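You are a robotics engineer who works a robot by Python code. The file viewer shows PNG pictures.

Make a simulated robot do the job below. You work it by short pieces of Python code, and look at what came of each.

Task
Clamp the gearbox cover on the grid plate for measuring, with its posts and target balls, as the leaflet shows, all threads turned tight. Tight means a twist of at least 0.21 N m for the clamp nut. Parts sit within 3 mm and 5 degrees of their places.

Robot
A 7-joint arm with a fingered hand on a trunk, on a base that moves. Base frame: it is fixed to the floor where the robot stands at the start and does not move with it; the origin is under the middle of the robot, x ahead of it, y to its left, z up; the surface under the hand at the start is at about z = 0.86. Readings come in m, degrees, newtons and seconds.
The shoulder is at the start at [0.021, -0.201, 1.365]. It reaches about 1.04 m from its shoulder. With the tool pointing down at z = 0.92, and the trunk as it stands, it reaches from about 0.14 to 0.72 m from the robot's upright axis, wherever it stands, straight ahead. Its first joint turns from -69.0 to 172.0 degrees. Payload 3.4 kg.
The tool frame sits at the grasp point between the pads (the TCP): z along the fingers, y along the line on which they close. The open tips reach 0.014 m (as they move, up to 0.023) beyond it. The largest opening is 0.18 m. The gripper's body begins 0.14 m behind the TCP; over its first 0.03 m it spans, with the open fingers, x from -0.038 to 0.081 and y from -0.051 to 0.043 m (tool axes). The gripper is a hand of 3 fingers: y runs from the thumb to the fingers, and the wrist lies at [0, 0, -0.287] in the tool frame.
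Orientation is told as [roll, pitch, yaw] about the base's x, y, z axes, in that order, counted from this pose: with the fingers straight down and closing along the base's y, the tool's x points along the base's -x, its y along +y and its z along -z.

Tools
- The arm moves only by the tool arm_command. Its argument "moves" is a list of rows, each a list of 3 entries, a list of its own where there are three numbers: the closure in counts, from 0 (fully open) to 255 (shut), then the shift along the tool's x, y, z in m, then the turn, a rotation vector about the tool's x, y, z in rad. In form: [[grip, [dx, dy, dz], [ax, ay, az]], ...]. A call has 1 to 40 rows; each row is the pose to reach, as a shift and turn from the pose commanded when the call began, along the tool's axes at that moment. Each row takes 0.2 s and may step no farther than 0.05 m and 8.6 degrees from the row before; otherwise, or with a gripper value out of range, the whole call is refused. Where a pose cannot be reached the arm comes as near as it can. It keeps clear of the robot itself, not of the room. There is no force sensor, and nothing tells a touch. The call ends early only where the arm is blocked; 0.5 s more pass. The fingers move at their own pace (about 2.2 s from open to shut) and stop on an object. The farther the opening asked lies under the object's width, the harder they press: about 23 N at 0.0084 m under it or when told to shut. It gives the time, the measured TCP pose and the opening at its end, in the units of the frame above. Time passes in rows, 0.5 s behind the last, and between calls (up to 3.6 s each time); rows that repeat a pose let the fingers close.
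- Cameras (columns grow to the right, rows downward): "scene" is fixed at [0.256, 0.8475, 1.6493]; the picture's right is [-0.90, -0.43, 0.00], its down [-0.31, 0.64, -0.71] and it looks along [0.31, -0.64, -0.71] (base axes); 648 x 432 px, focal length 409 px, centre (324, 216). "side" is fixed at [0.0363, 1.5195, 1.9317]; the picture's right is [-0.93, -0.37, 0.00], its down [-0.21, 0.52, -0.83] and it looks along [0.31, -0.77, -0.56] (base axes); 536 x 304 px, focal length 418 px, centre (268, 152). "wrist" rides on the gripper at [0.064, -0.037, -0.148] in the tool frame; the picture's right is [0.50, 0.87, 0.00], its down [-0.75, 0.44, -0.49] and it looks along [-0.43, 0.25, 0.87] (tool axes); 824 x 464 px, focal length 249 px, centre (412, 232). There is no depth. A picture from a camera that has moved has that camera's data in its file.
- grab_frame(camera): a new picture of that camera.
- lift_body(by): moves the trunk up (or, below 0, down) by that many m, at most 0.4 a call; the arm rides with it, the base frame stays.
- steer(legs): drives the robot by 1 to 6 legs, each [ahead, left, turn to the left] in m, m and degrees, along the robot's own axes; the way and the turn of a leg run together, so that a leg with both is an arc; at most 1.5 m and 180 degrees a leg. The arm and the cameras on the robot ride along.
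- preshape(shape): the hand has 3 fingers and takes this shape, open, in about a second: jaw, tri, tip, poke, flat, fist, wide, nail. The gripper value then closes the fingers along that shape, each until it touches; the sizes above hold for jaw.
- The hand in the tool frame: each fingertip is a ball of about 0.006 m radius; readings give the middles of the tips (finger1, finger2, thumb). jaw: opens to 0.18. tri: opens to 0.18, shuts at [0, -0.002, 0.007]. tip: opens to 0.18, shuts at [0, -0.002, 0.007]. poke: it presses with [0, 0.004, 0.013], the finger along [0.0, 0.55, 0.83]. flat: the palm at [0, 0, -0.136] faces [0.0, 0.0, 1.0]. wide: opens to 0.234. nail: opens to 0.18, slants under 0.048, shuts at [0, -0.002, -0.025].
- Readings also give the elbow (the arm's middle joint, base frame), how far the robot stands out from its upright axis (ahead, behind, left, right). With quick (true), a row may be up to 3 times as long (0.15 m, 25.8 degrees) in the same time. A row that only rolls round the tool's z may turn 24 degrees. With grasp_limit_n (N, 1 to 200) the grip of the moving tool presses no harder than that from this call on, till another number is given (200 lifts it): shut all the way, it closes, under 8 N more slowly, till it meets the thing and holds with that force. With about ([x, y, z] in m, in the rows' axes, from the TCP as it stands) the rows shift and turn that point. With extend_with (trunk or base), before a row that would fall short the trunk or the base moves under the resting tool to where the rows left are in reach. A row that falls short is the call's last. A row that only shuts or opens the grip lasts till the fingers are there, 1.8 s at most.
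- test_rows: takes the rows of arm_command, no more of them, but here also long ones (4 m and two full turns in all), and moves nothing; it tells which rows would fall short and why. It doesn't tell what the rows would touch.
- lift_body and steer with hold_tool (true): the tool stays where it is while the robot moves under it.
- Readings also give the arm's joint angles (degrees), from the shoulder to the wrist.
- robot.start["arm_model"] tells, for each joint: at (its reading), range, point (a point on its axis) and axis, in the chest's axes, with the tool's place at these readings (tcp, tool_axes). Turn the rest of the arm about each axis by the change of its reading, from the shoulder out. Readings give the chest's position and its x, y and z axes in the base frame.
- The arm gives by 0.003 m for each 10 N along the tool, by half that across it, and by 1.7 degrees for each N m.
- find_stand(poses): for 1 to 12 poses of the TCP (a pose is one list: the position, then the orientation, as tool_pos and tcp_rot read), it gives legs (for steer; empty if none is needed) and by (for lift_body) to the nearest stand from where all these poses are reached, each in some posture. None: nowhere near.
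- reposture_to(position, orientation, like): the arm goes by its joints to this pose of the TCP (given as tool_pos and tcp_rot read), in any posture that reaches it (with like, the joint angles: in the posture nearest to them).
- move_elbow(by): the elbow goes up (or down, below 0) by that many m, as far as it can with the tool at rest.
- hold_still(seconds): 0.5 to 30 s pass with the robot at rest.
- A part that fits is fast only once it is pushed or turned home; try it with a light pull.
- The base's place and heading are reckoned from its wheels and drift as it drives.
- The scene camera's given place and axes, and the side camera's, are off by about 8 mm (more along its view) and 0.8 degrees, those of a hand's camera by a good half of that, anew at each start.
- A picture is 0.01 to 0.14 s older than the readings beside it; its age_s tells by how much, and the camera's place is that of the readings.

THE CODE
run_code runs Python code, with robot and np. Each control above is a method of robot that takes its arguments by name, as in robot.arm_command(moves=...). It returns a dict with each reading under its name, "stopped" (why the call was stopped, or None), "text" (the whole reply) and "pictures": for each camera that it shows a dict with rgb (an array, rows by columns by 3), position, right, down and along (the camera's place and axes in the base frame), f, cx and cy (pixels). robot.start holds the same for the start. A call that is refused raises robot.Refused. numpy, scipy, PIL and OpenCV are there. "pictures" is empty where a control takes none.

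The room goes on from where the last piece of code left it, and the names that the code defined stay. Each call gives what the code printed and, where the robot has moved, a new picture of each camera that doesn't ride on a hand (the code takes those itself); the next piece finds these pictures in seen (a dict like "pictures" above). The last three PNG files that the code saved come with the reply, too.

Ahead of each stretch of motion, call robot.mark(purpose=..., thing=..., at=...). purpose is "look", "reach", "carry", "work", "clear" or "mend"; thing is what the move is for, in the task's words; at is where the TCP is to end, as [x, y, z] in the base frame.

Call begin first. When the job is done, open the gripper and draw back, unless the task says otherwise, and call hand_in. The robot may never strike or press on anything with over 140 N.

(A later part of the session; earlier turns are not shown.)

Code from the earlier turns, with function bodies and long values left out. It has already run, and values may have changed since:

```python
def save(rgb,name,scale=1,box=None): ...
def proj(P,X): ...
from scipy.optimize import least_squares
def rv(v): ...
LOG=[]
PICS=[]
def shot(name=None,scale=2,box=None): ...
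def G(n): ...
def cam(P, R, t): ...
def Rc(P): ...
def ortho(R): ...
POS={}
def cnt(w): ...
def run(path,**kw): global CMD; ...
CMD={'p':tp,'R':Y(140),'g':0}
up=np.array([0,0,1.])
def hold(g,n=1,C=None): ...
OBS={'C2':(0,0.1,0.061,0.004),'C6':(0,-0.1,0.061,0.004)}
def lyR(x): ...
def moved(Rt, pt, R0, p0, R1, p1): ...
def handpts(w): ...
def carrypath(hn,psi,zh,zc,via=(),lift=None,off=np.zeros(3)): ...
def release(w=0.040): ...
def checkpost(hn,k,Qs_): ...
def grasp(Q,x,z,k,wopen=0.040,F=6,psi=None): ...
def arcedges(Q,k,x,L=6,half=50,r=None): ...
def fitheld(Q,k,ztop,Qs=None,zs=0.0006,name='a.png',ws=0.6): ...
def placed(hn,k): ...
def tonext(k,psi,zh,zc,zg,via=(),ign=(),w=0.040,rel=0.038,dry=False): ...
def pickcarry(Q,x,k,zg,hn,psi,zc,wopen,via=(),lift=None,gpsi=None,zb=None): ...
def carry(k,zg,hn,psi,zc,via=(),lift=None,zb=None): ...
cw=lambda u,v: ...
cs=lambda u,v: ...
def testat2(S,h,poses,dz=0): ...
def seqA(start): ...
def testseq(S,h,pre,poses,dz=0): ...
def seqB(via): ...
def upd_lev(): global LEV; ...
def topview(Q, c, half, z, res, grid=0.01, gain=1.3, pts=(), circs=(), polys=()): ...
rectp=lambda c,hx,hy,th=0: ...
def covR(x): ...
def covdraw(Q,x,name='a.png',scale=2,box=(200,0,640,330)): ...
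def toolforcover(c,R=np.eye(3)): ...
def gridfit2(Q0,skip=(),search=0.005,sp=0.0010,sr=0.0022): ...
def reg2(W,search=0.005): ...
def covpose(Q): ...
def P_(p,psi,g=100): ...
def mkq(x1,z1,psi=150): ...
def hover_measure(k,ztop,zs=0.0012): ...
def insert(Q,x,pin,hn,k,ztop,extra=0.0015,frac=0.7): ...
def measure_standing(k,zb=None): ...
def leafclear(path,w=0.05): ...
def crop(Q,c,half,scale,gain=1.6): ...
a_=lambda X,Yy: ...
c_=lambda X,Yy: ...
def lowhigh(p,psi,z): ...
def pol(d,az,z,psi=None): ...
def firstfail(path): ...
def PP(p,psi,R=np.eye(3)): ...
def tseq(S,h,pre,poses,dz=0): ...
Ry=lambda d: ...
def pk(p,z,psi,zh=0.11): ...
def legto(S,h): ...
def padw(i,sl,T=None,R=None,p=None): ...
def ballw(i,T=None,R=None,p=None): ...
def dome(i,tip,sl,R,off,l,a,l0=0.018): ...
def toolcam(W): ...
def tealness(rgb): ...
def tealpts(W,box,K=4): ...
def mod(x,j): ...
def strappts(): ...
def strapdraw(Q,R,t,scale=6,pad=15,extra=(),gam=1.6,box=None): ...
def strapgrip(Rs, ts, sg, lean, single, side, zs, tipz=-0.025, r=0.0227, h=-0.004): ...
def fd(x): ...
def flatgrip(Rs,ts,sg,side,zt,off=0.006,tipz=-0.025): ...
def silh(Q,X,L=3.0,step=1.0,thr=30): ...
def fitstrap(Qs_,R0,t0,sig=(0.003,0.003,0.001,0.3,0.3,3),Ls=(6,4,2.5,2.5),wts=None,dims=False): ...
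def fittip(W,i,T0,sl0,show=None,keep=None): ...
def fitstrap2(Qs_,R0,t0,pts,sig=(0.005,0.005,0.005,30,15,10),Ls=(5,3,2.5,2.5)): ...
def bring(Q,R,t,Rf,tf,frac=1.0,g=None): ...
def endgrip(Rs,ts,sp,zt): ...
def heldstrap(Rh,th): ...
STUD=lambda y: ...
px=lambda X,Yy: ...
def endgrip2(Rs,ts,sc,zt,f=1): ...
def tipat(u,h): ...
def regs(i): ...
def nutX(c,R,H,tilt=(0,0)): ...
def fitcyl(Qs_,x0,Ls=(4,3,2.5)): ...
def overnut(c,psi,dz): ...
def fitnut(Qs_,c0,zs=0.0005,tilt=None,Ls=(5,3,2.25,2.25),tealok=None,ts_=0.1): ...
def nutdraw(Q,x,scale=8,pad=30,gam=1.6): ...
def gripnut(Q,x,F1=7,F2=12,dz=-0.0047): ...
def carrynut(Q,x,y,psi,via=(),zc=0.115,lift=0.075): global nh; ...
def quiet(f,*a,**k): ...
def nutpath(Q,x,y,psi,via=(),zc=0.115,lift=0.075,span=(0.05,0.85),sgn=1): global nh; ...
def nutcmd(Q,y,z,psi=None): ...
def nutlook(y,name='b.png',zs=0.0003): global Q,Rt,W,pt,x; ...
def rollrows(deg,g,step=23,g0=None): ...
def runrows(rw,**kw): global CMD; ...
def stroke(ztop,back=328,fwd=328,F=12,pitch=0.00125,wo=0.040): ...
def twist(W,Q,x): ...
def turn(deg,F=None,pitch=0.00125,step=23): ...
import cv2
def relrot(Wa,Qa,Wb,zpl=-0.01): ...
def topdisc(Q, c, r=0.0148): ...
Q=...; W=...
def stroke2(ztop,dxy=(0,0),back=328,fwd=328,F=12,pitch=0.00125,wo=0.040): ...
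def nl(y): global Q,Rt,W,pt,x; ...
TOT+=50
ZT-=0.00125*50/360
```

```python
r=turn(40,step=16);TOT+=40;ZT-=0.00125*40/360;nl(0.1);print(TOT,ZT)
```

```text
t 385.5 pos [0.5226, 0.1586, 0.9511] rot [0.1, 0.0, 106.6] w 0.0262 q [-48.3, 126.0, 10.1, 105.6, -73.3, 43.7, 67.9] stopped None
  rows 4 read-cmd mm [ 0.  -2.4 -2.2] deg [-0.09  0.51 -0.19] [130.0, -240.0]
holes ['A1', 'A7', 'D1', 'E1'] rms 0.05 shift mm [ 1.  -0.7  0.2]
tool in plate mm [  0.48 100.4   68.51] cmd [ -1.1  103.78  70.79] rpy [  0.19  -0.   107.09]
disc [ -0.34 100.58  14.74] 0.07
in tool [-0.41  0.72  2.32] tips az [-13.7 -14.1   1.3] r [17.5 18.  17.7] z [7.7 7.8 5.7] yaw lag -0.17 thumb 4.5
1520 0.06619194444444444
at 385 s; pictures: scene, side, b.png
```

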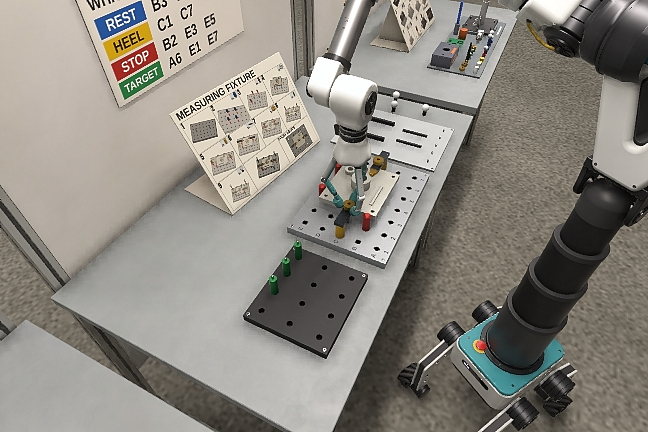

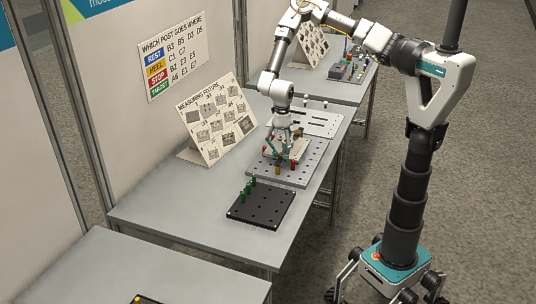

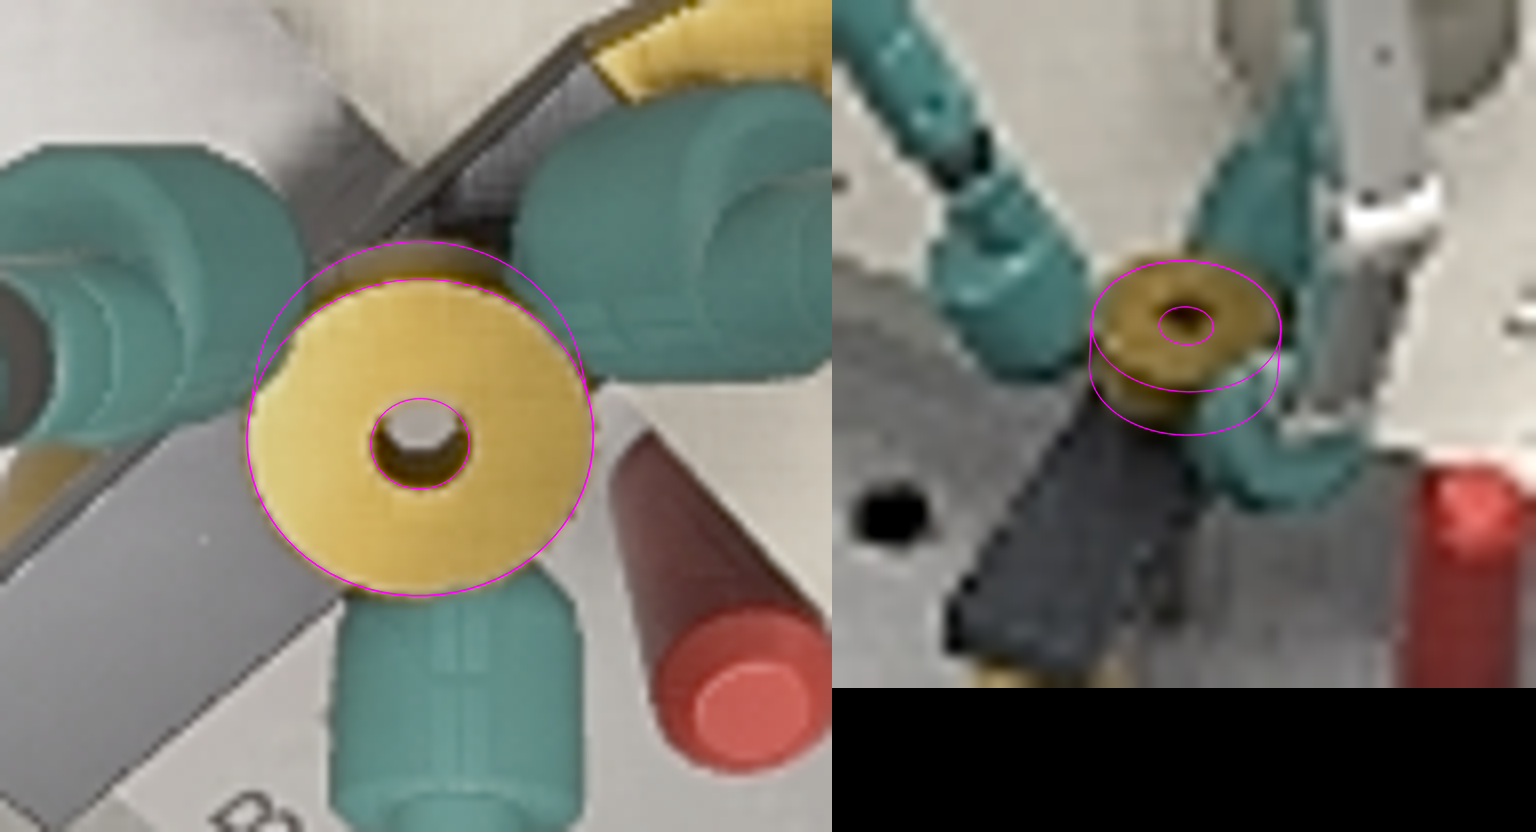

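```python
r=turn(18,step=8,pitch=0);TOT+=18;nl(0.1);print(TOT,ZT)
```

```text
t 386.8 pos [0.5219, 0.1579, 0.951] rot [0.2, 0.0, 89.0] w 0.0263 q [-47.6, 127.8, 7.8, 105.8, -71.2, 41.5, 84.6] stopped None
  rows 3 read-cmd mm [-0.7 -3.1 -2.3] deg [-0.06  0.61  0.21] [110.0, -260.0]
holes ['A1', 'E1'] rms 0.02 shift mm [ 0.7 -1.5  0.3]
tool in plate mm [-0.69 99.44 68.47] cmd [ -1.1  103.78  70.79] rpy [ 0.21  0.   89.46]
disc [ -0.02 100.79  15.08] 0.16
in tool [-1.35 -0.67  2.28] tips az [-3.4 -6.9  0. ] r [16.8 17.  19.1] z [5.9 6.  6.5] yaw lag 0.2 thumb 4.95
1538 0.06619194444444444
at 387 s; pictures: scene, side, b.png
```

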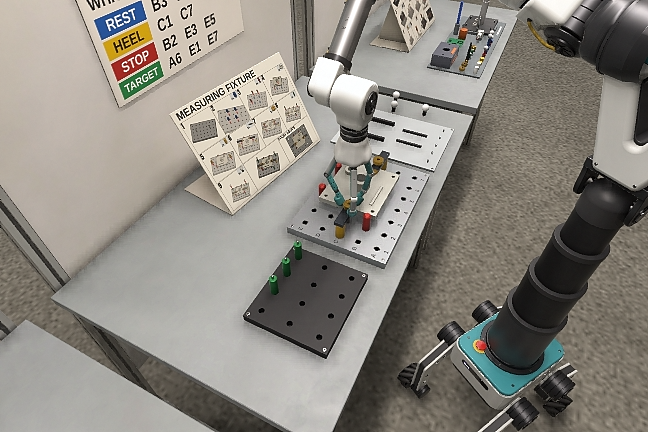

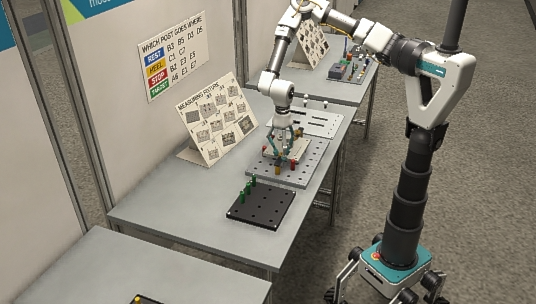

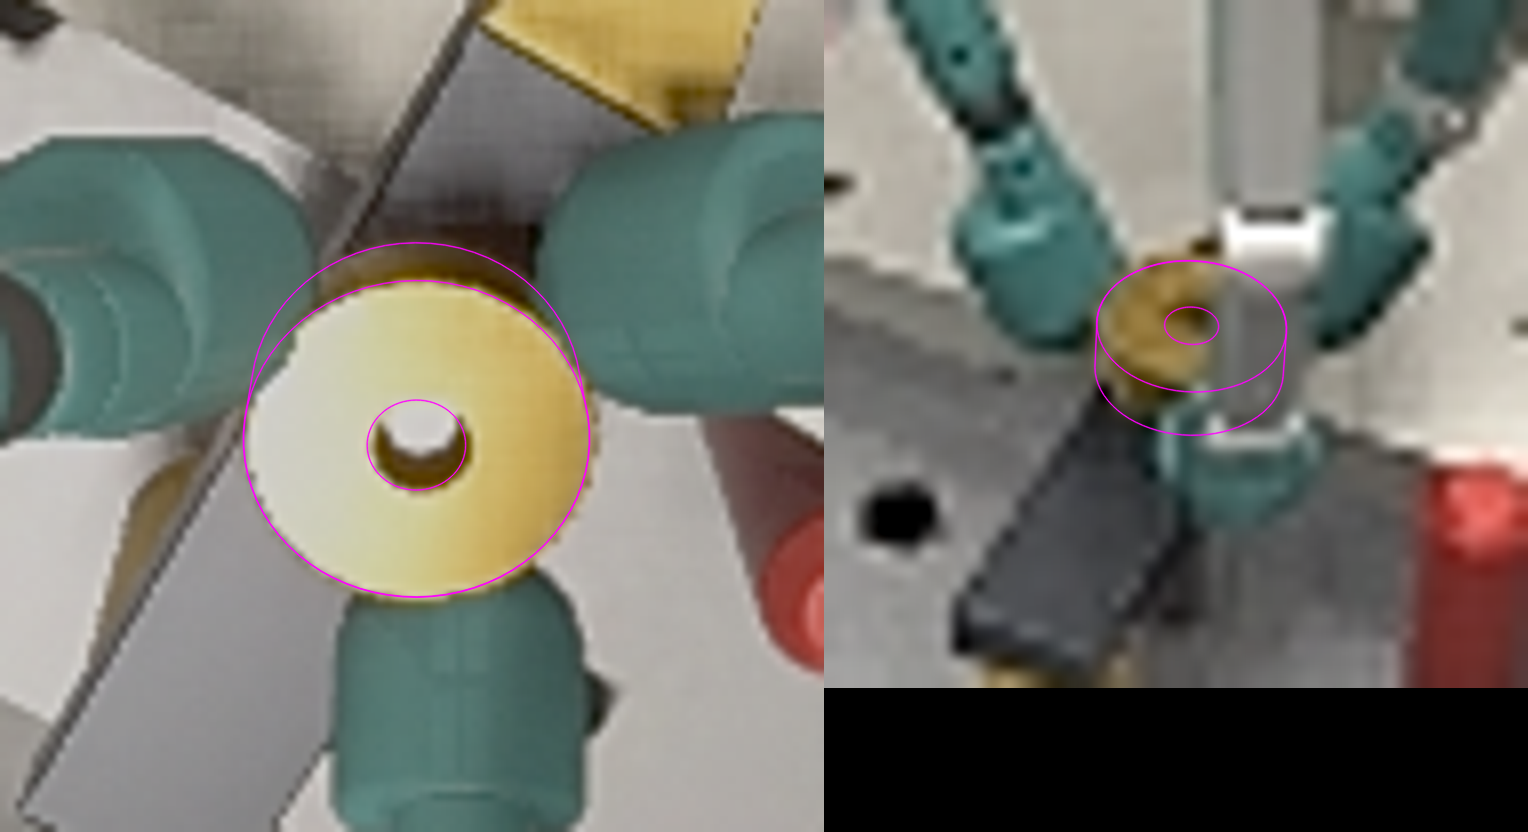

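```python
W2=W;Q2_=Q
robot.mark(purpose='clear',thing='clamp nut',at=[float(a) for a in CMD['p']+0.05*up])
r=run(hold(cnt(0.044),1))
W=shot('a.png');Q=reg2(W);d=relrot(W2,Q2_,W);print('twist N m',-d/1.7)
OBS['n2']=(0,0.1,0.067,0.015)
```

```text
t 388.4 pos [0.5217, 0.1598, 0.9512] rot [0.2, 0.0, 88.5] w 0.0442 q [-47.6, 127.8, 7.8, 105.8, -71.1, 41.5, 84.9] stopped None
  rows 1 read-cmd mm [-0.9 -1.2 -2.1] deg [-0.06  0.61 -0.29]
holes ['A1', 'E1'] rms 0.01 shift mm [ 0.7 -1.7 -0.3]
tool in plate mm [ -0.91 100.54  68.84] cmd [ -1.1  103.78  70.79] rpy [ 0.23 -0.01 88.99]
115 rot deg [-0.006  0.008 -0.432] t mm [-0.75  0.96  0.38] res 0.527
twist N m 0.2539662826235699
at 388 s; pictures: scene, side, a.png
```

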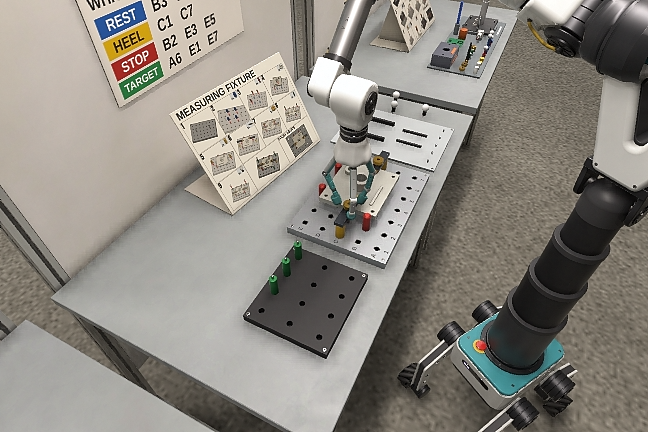

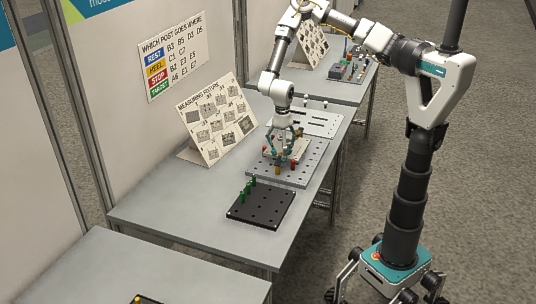

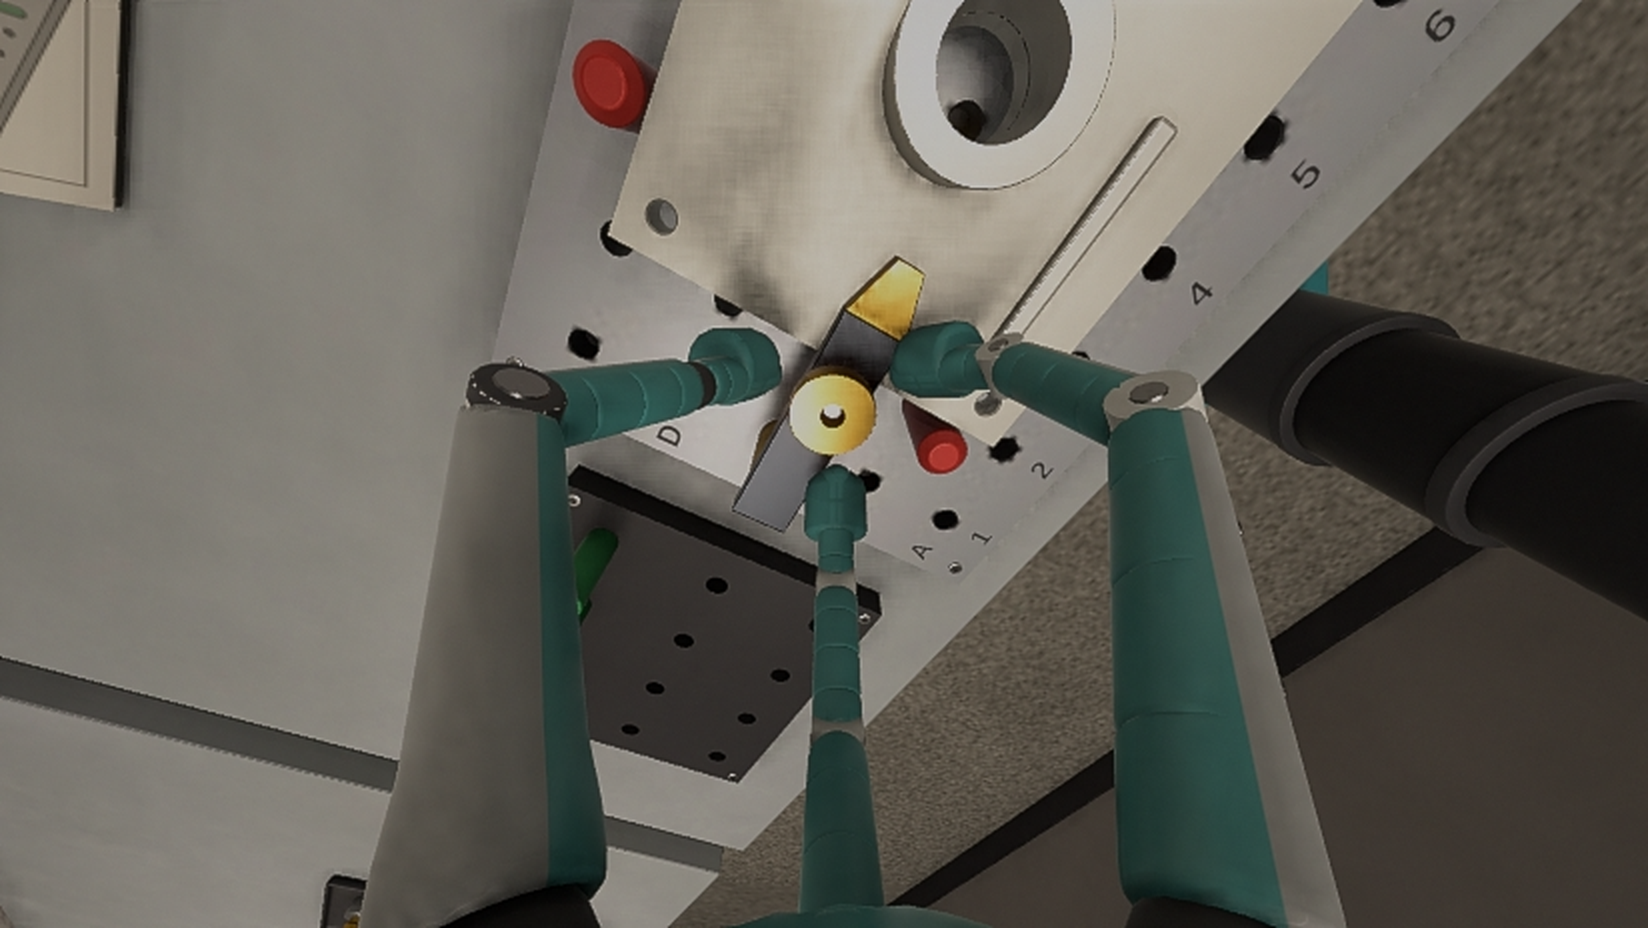

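```python
def relrot2(Wa,Qa,Wb,draw=None):
    ga,gb=[cv2.cvtColor(np.asarray(w['rgb']).astype(np.uint8),cv2.COLOR_RGB2GRAY) for w in (Wa,Wb)]
    m=np.full(ga.shape,255,np.uint8);m[155:,170:690]=0;m[250:420,310:395]=255;m[240:400,440:545]=255
    p=cv2.goodFeaturesToTrack(ga,500,0.02,5,mask=m)
    q,s,e=cv2.calcOpticalFlowPyrLK(ga,gb,p,None,winSize=(11,11),maxLevel=1);ok=s.ravel()==1;p=p[ok,0]+0.5;q=q[ok,0]+0.5
    R=ortho(Rc(Qa));d=np.c_[(p[:,0]-Qa['cx'])/Qa['f'],(p[:,1]-Qa['cy'])/Qa['f'],np.ones(len(p))]@R.T;t=np.array(Qa['position'])
    X=[];U=[]
    for di,qi in zip(d,q):
        if di[2]>-0.1: continue
        at=lambda z:t+di*(z-t[2])/di[2]
        a=at(0.044);b=at(0);c=at(-0.02)
        if abs(a[0]-0.01)<0.085 and abs(a[1])<0.095: P=a if np.hypot(*(at(0.074)[:2]-[0.01,0]))>0.03 else None
        elif abs(b[0])<0.14 and abs(b[1])<0.19: P=b
        elif c[0]>-0.175 and c[1]<0.6: P=c
        else: P=None
        if P is not None: X.append(P);U.append(qi)
    X=np.array(X);U=np.array(U)
    f=lambda x:(proj(cam(Qa,rv(x[:3]*0.001)@R,t+x[3:]*0.001),X)-U).ravel()
    s=least_squares(f,np.zeros(6),loss='soft_l1',f_scale=0.3);s=least_squares(f,s.x,loss='cauchy',f_scale=0.15)
    print(len(X),'rot deg',np.round(np.degrees(s.x[:3]*0.001),3),'t mm',np.round(s.x[3:],2),'res',np.median(np.abs(s.fun)).round(3));return np.degrees(s.x[2]*0.001)
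print(-relrot2(W2,Q2_,W)/1.7)
```

```text
116 rot deg [ 0.037  0.042 -0.45 ] t mm [-0.55  0.68  0.27] res 0.146
0.26446343728713073
at 388 s; pictures: none, as the robot has not moved
```

```python
robot.mark(purpose='work',thing='clamp nut',at=[float(a) for a in CMD['p']])
rw=[[255,[0,0,0],[0,0,0]]]*2+[[255,[0,0,0],[0,0,float(np.radians(a))]] for a in (8,16,23,29,34)]
assert robot.test_rows(moves=rw)['text'].startswith('every')
r=runrows(rw,grasp_limit_n=16);nl(0.1)
```

```text
t 391.4 pos [0.52, 0.1596, 0.9519] rot [0.1, 0.2, 54.8] w 0.0274 q [-46.6, 131.4, 3.9, 106.1, -66.9, 37.9, 116.6] stopped None
  rows 7 read-cmd mm [-2.6 -1.4 -1.4] deg [-0.17  0.61  0.01] [80.0, -290.0]
holes ['A2', 'A3', 'A4', 'B1', 'D1', 'E1'] rms 0.11 shift mm [ 2.1 -2.7 -0.7]
tool in plate mm [-1.37 99.28 68.5 ] cmd [ -1.1  103.78  70.79] rpy [ 0.12  0.25 55.18]
disc [ -0.71 100.81  15.06] 0.24
in tool [-1.64  0.33  2.3 ] tips az [-11.8 -17.1  -1.2] r [16.3 17.8 19.2] z [6.3 6.3 5.9] yaw lag -0.07 thumb 8.66
at 391 s; pictures: scene, side, b.png
```

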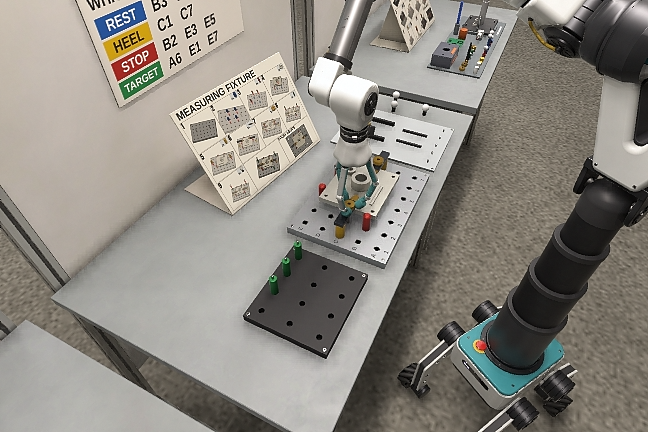

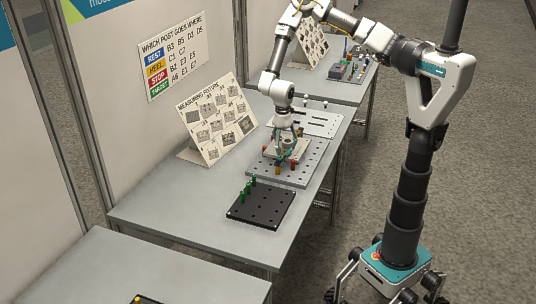

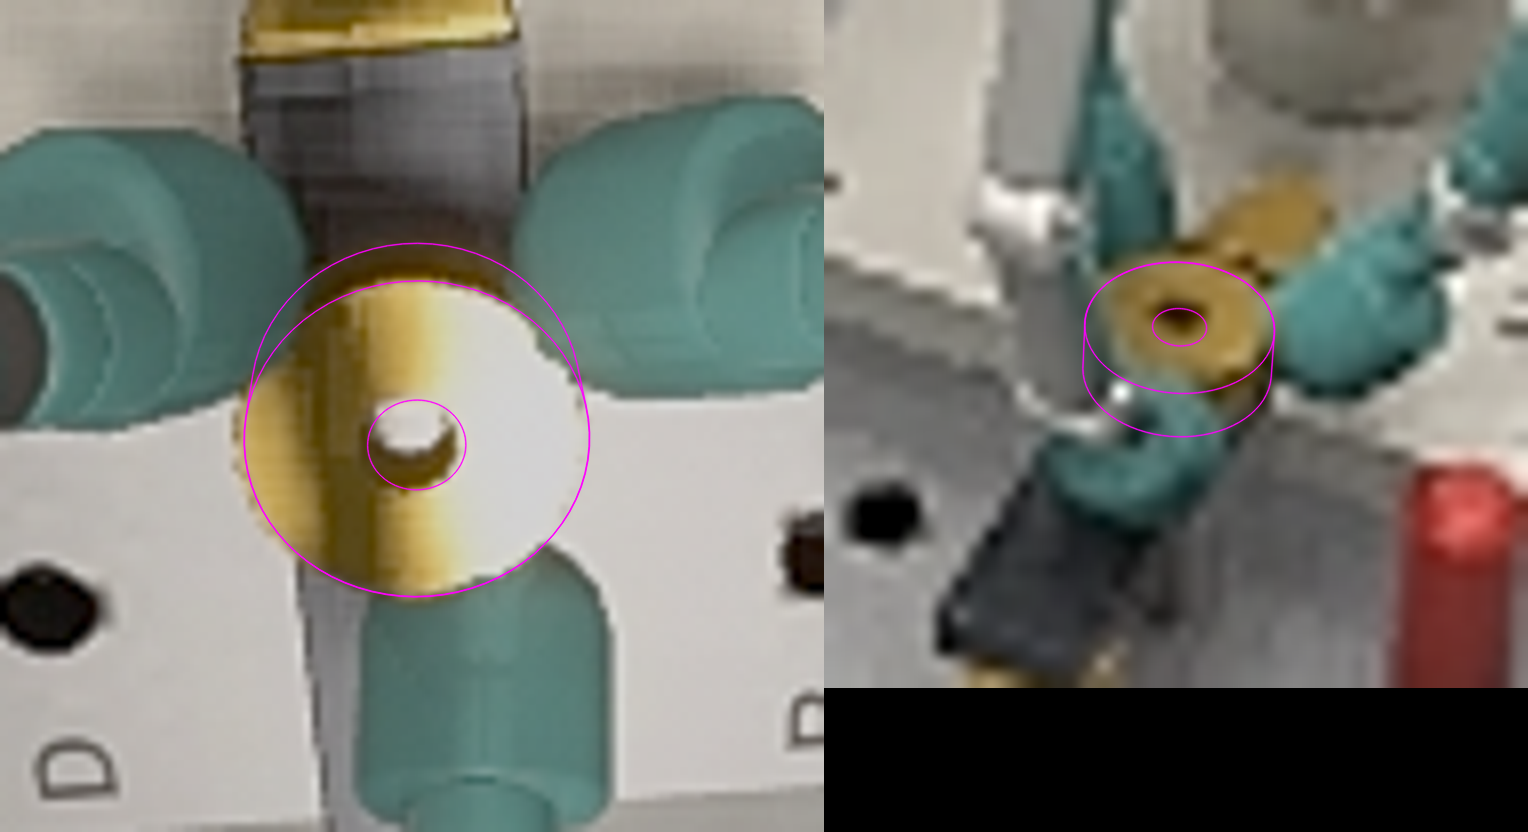

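```python
W3=W;Q3_=Q
rw=[[255,[0,0,0],[0,0,float(np.radians(a))]] for a in (3,6,8)]
r=runrows(rw);nl(0.1)
```

```text
t 392.5 pos [0.5218, 0.16, 0.9515] rot [0.1, 0.2, 47.2] w 0.0277 q [-46.4, 132.3, 2.7, 106.2, -65.3, 36.7, 123.2] stopped None
  rows 3 read-cmd mm [-0.8 -1.  -1.8] deg [-0.14  0.62  0.41] [70.0, -300.0]
holes ['A2', 'A3', 'B1', 'D1', 'E1'] rms 0.11 shift mm [ 1.5 -2.6 -0.5]
tool in plate mm [-1.62 99.83 68.79] cmd [ -1.1  103.78  70.79] rpy [ 0.15  0.25 47.55]
disc [ -1.11 100.85  15.1 ] 0.3
in tool [-1.11  0.32  2.59] tips az [ -3.9 -12.2  -1.2] r [15.7 18.6 19.2] z [5.2 6.3 5.9] yaw lag 0.29 thumb 5.52
at 393 s; pictures: scene, side, b.png
```

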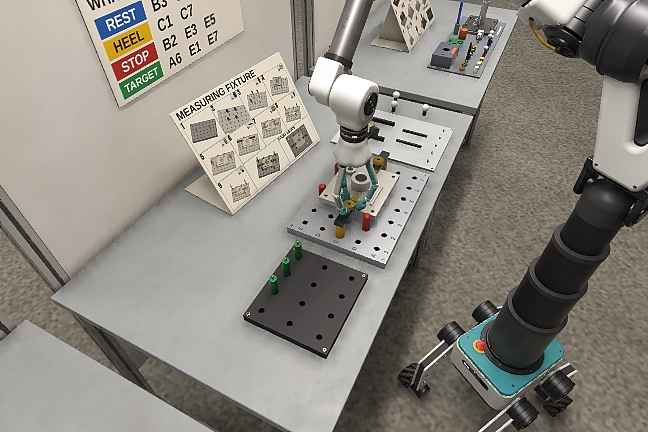

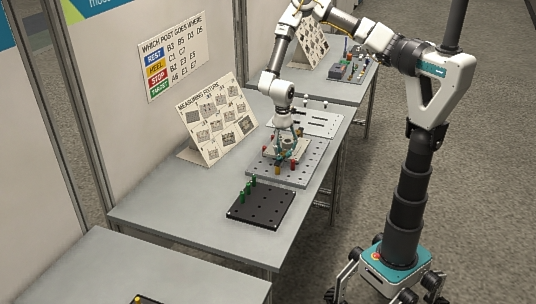

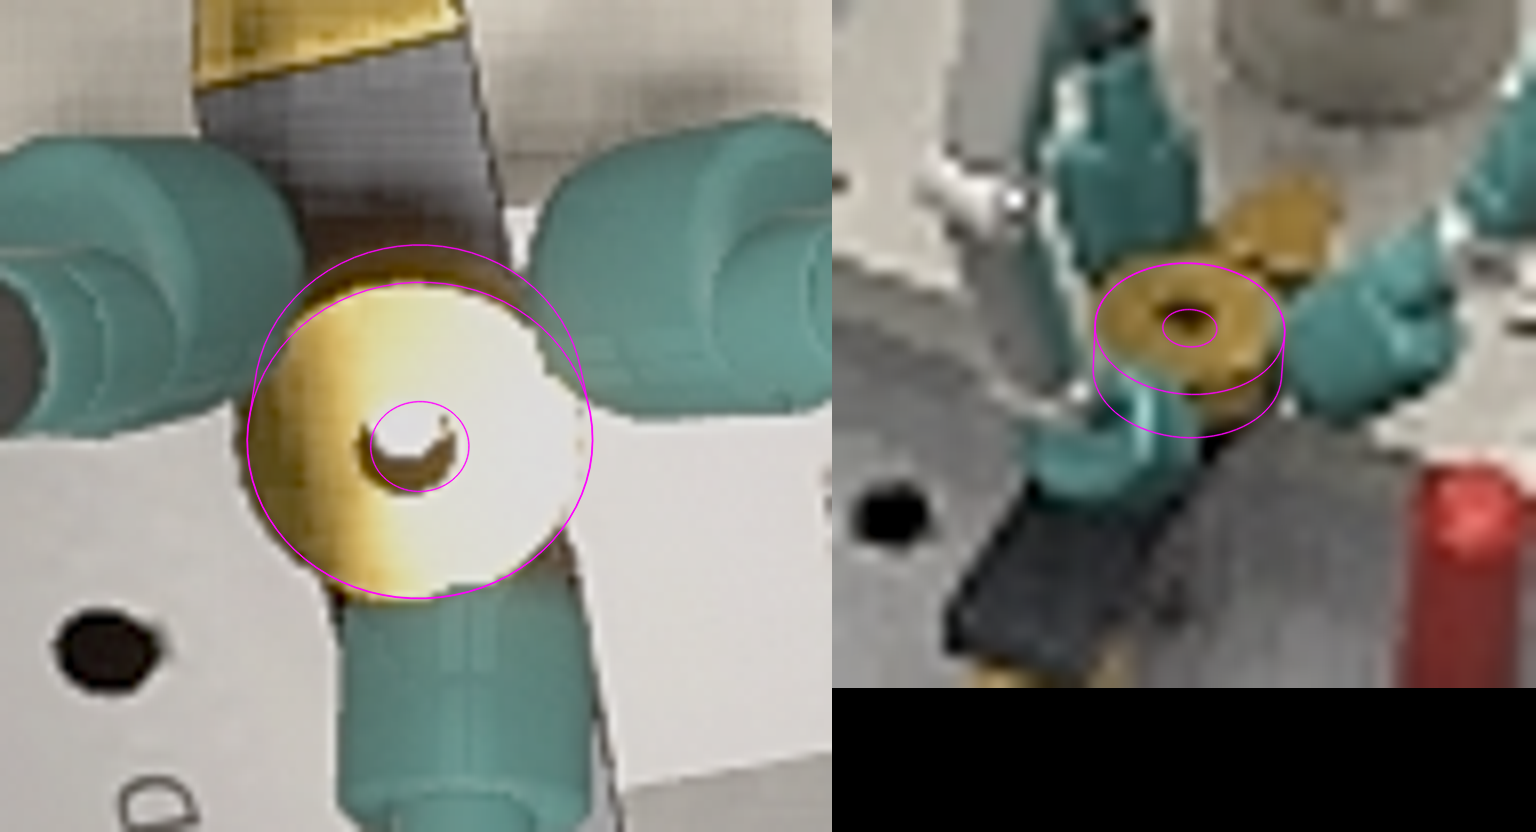

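```python
W2=W;Q2_=Q
robot.mark(purpose='clear',thing='clamp nut',at=[float(a) for a in CMD['p']+0.05*up])
r=run(hold(cnt(0.044),1))
W=shot('a.png');Q=reg2(W);print('twist N m',-relrot2(W2,Q2_,W)/1.7)
```

```text
t 393.8 pos [0.5225, 0.1597, 0.9524] rot [0.1, 0.1, 46.5] w 0.0446 q [-46.2, 132.4, 2.6, 106.1, -65.3, 36.7, 123.6] stopped None
  rows 1 read-cmd mm [-0.1 -1.3 -0.9] deg [-0.07  0.55 -0.29]
holes ['A2', 'A3', 'B1', 'D1', 'E1'] rms 0.11 shift mm [ 1.7 -2.4  0.3]
tool in plate mm [  0.19 100.12  69.41] cmd [ -1.1  103.78  70.79] rpy [ 0.1   0.12 47.  ]
253 rot deg [ 0.076 -0.165 -0.546] t mm [0.61 0.2  0.47] res 0.261
twist N m 0.32089612950719204
at 394 s; pictures: scene, side, a.png
```

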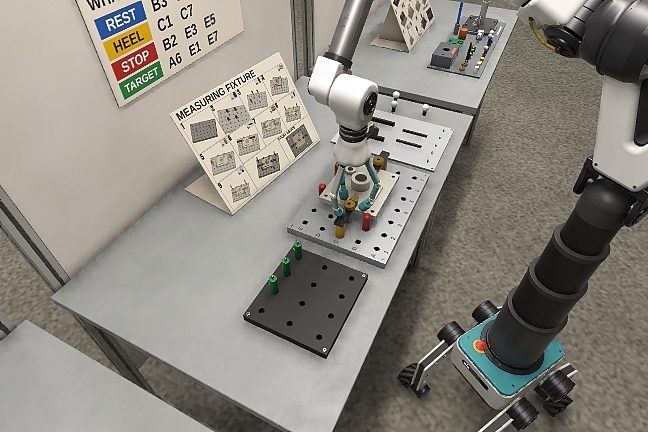

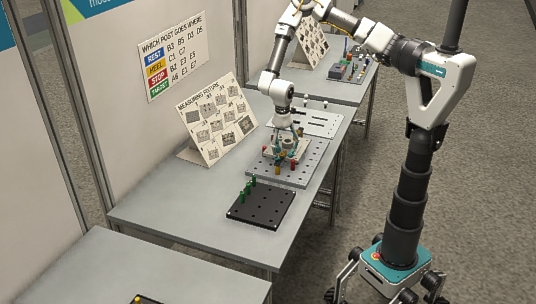

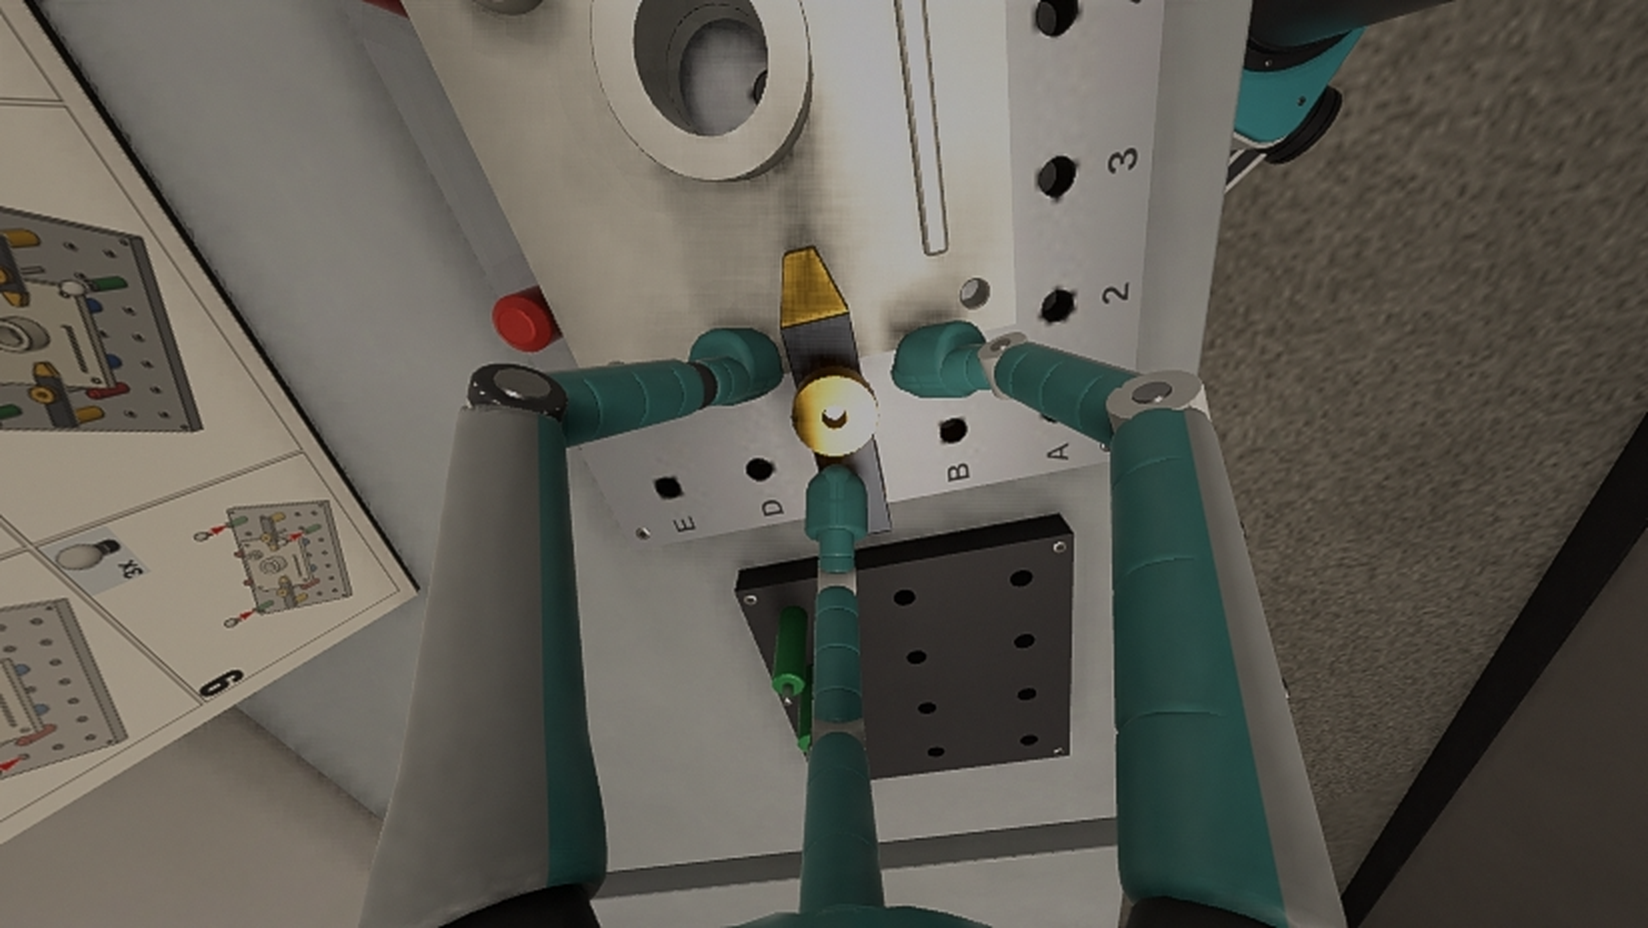

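```python
a=np.clip(255*(W['rgb']/255.)**(1/1.4),0,255)
save(a,'a.png',9,(0,240,200,360))
Pg=[P for P in PICS if P['id']==119][0];save(np.clip(255*(Pg['rgb']/255.)**(1/1.4),0,255),'b.png',10,(580,205,740,290))
print(robot.test_rows.__doc__)
def best_stand(poses,cands,pre=()):
    for S,h in cands: print(S,h,tseq(S,h,pre,poses))
print([ (k,np.round(v[:2],4)) for k,v in OBS.items() if k[0]=='g'])
```

```text
None
[('g1', array([0.0597, 0.2573])), ('g2', array([0.0596, 0.3125])), ('g3', array([0.0597, 0.3666]))]
at 394 s; pictures: a.png, b.png
```

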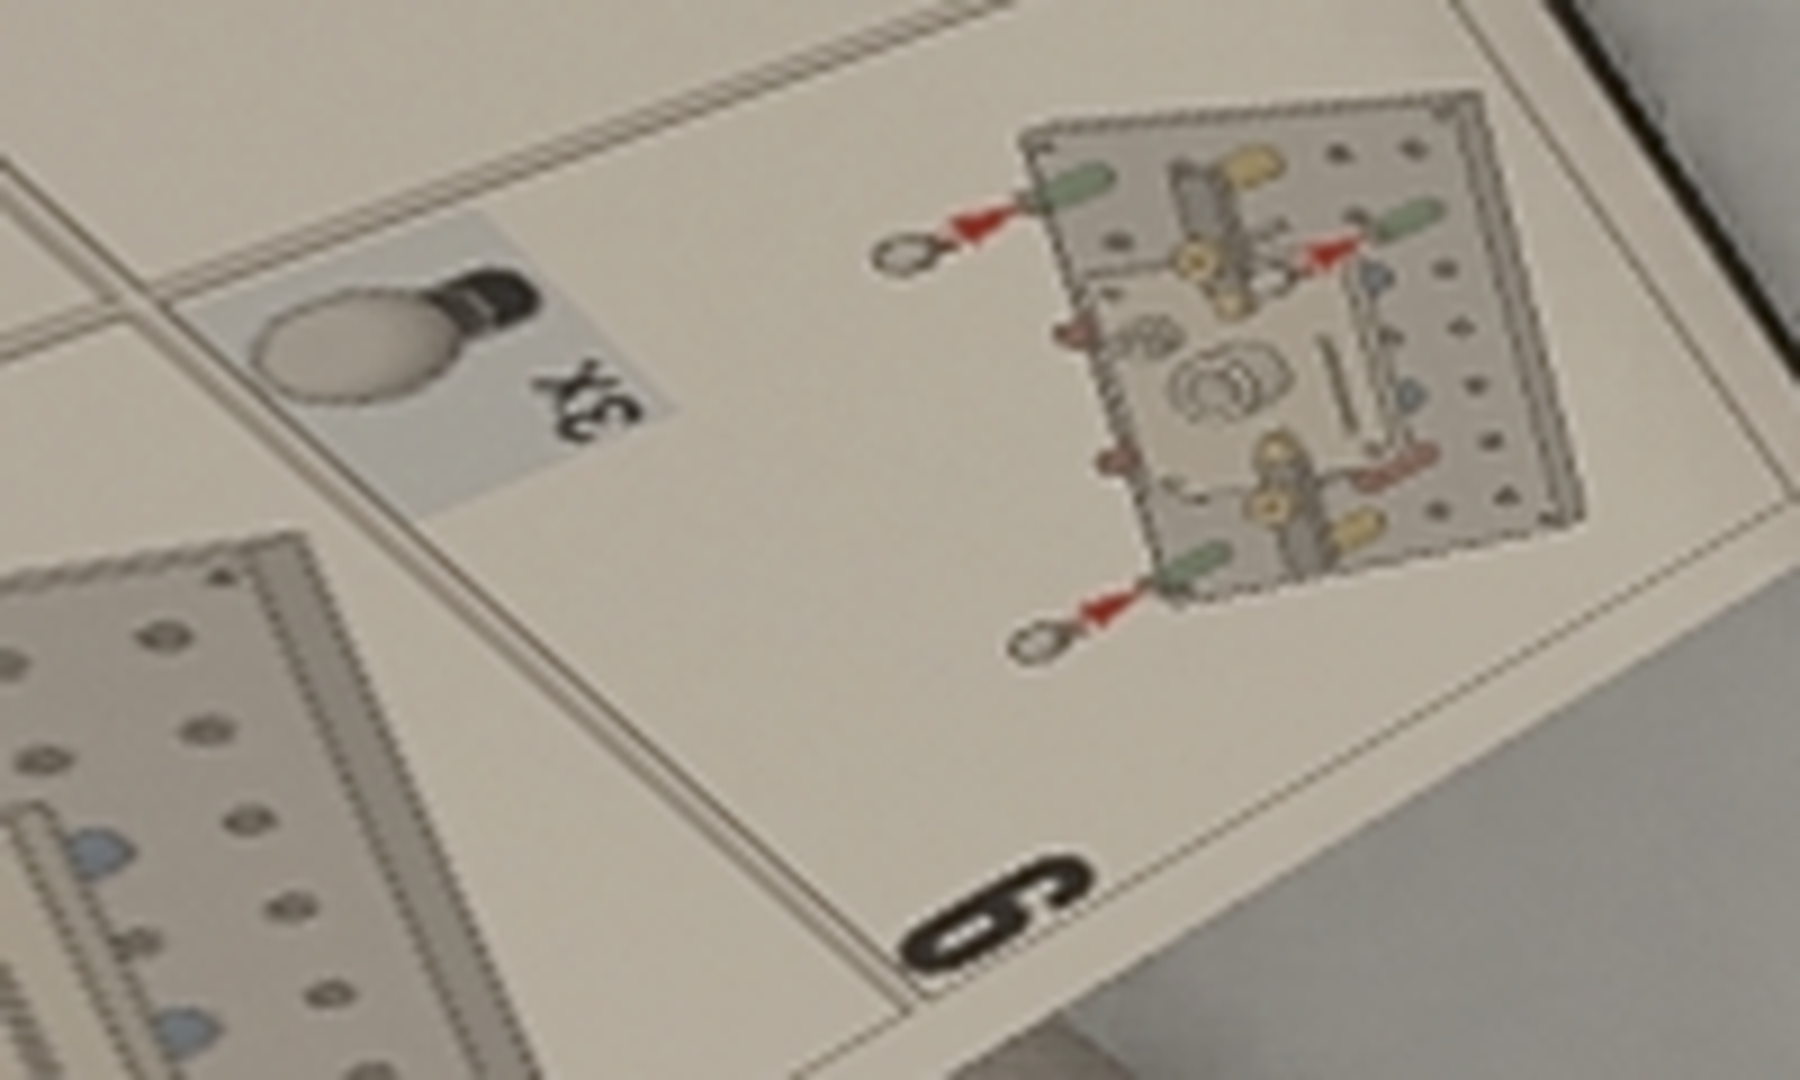

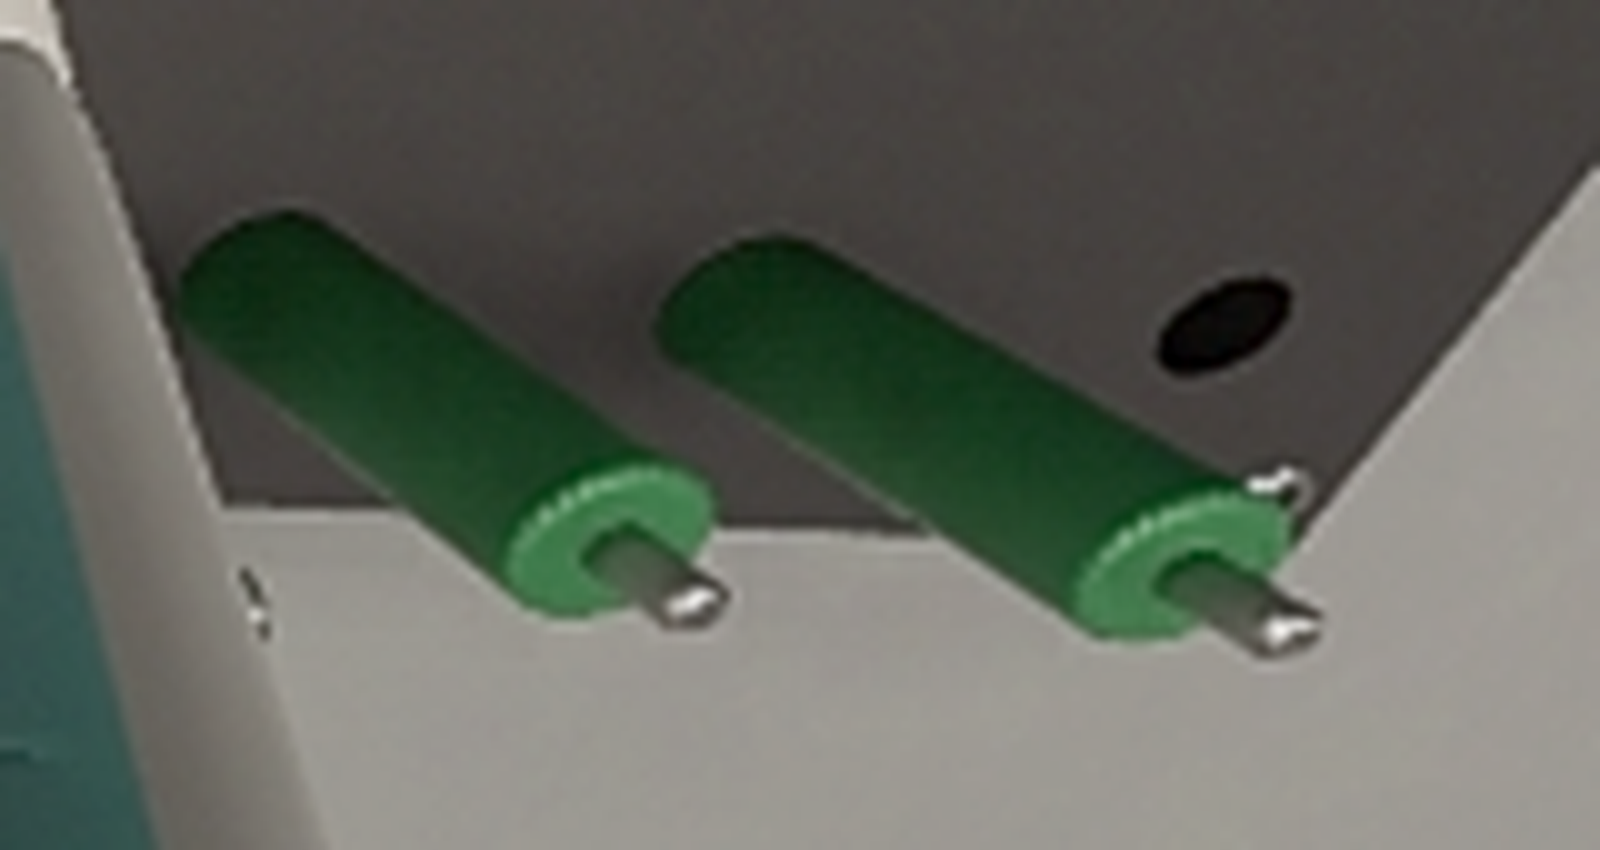

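```python
seen_b=[]
for L in LOG:
    b=L['robot x, y, heading']
    if not seen_b or np.abs(np.array(b)-seen_b[-1][1]).max()>0.01: seen_b.append((L['time'],np.array(b),L['chest position']))
for s in seen_b: print(s)
POS.update({k:np.array(OBS[k][:2]) for k in ('g1','g2','g3')})
BALL={'t1':np.array([-0.018,-0.5286]),'t2':np.array([0.1055,-0.568]),'t3':np.array([0.0895,-0.503])}
def seqposes(ps):
    c=lambda k,z,psi:PP([*k,z],psi)
    out=[]
    for k,h in (('g3','E1'),('g2','E7'),('g1','A6')):
        out+=[c(POS[k],0.10,ps),c(POS[k],0.045,ps),c(POS[k],0.11,ps),c(G(h)[:2],0.11,ps),c(G(h)[:2],0.045,ps),c(G(h)[:2],0.11,ps)]
    return out
pre=[{'p':CMD['p']+0.05*up,'R':CMD['R'],'g':100}]
print(len(seqposes(60)))
for S,h in [((0.16,-0.09),57),((0.16,-0.09),72),((0.18,-0.06),70),((0.2,-0.05),65),((0.2,-0.05),72),((0.2,-0.02),65),((0.2,-0.02),72),((0.2,-0.02),80),((0.22,-0.05),70)]:
    gs=[PP([0,0.1,0.12],47),PP([*POS['g3'],0.11],60),PP([*POS['g3'],0.045],60),PP([*POS['g3'],0.11],60),PP([0.1,0.15,0.045],60),PP([0.1,-0.15,0.045],60),PP([-0.1,-0.1,0.045],60)]
    bs=[PP([0,0.1,0.12],47),PP([-0.1,-0.1,0.12],60),PP([*BALL['t2'],0.08],60),PP([*BALL['t2'],0.01],60),PP([*BALL['t1'],0.01],60),PP([0.1,0.15,0.12],60)]
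    print(S,h,tseq(S,h,pre,gs),tseq(S,h,pre,bs))
```

```text
(3.0, array([ 0.0536,  0.3575, 24.5   ]), [0.0665, 0.352, 1.3649])
(26.8, array([-0.0052,  0.3248, 66.8   ]), [-0.0024, 0.3218, 1.3625])
(36.4, array([-0.0053,  0.3248, 66.7   ]), [-0.0033, 0.3234, 1.3645])
(37.7, array([-0.0053,  0.3248, 66.8   ]), [-0.0033, 0.3233, 1.3645])
(41.3, array([-0.0053,  0.3248, 66.7   ]), [-0.0029, 0.3243, 1.3606])
(42.4, array([-0.0053,  0.3248, 66.8   ]), [-0.0028, 0.3242, 1.3606])
(49.6, array([-0.0053,  0.3248, 66.7   ]), [-0.0019, 0.3208, 1.3635])
(52.1, array([-0.0053,  0.3248, 66.8   ]), [-0.0009, 0.3219, 1.3621])
(61.7, array([-0.0053,  0.3248, 66.7   ]), [-0.0007, 0.3194, 1.365])
(72.4, array([-0.0053,  0.3248, 66.8   ]), [-0.0019, 0.3228, 1.3656])
(81.5, array([-0.0053,  0.3248, 66.7   ]), [-0.0034, 0.3185, 1.3637])
(82.9, array([-0.0053,  0.3248, 66.8   ]), [-0.0034, 0.3186, 1.3637])
(113.9, array([-0.0053,  0.3248, 66.7   ]), [-0.0024, 0.3182, 1.3648])
(115.3, array([-0.0053,  0.3248, 66.8   ]), [-0.0024, 0.3184, 1.3647])
(145.7, array([ 0.0389,  0.2804, 66.9   ]), [0.0468, 0.2807, 1.364])
(201.8, array([-0.0177,  0.0066, 56.8   ]), [-0.0096, 0.0038, 1.3623])
18
(0.16, -0.09) 57 ([2, 3, 4, 5], 'joint 1, 2 at its end ') ok
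(0.16, -0.09) 72 ([3, 4], 'joint 1, 2 at its end ') ok
(0.18, -0.06) 70 ([3], 'joint 1, 2 at its end ') ok
(0.2, -0.05) 65 ([3], 'joint 1, 2 at its end ') ok
(0.2, -0.05) 72 ok ([6], 'joint 2, 7 at its end ')
(0.2, -0.02) 65 ok ok
(0.2, -0.02) 72 ok ok
(0.2, -0.02) 80 ok ok
(0.22, -0.05) 70 ok ([2, 6], 'joint 4 at its end (1 ')
at 394 s; pictures: scene, side
```

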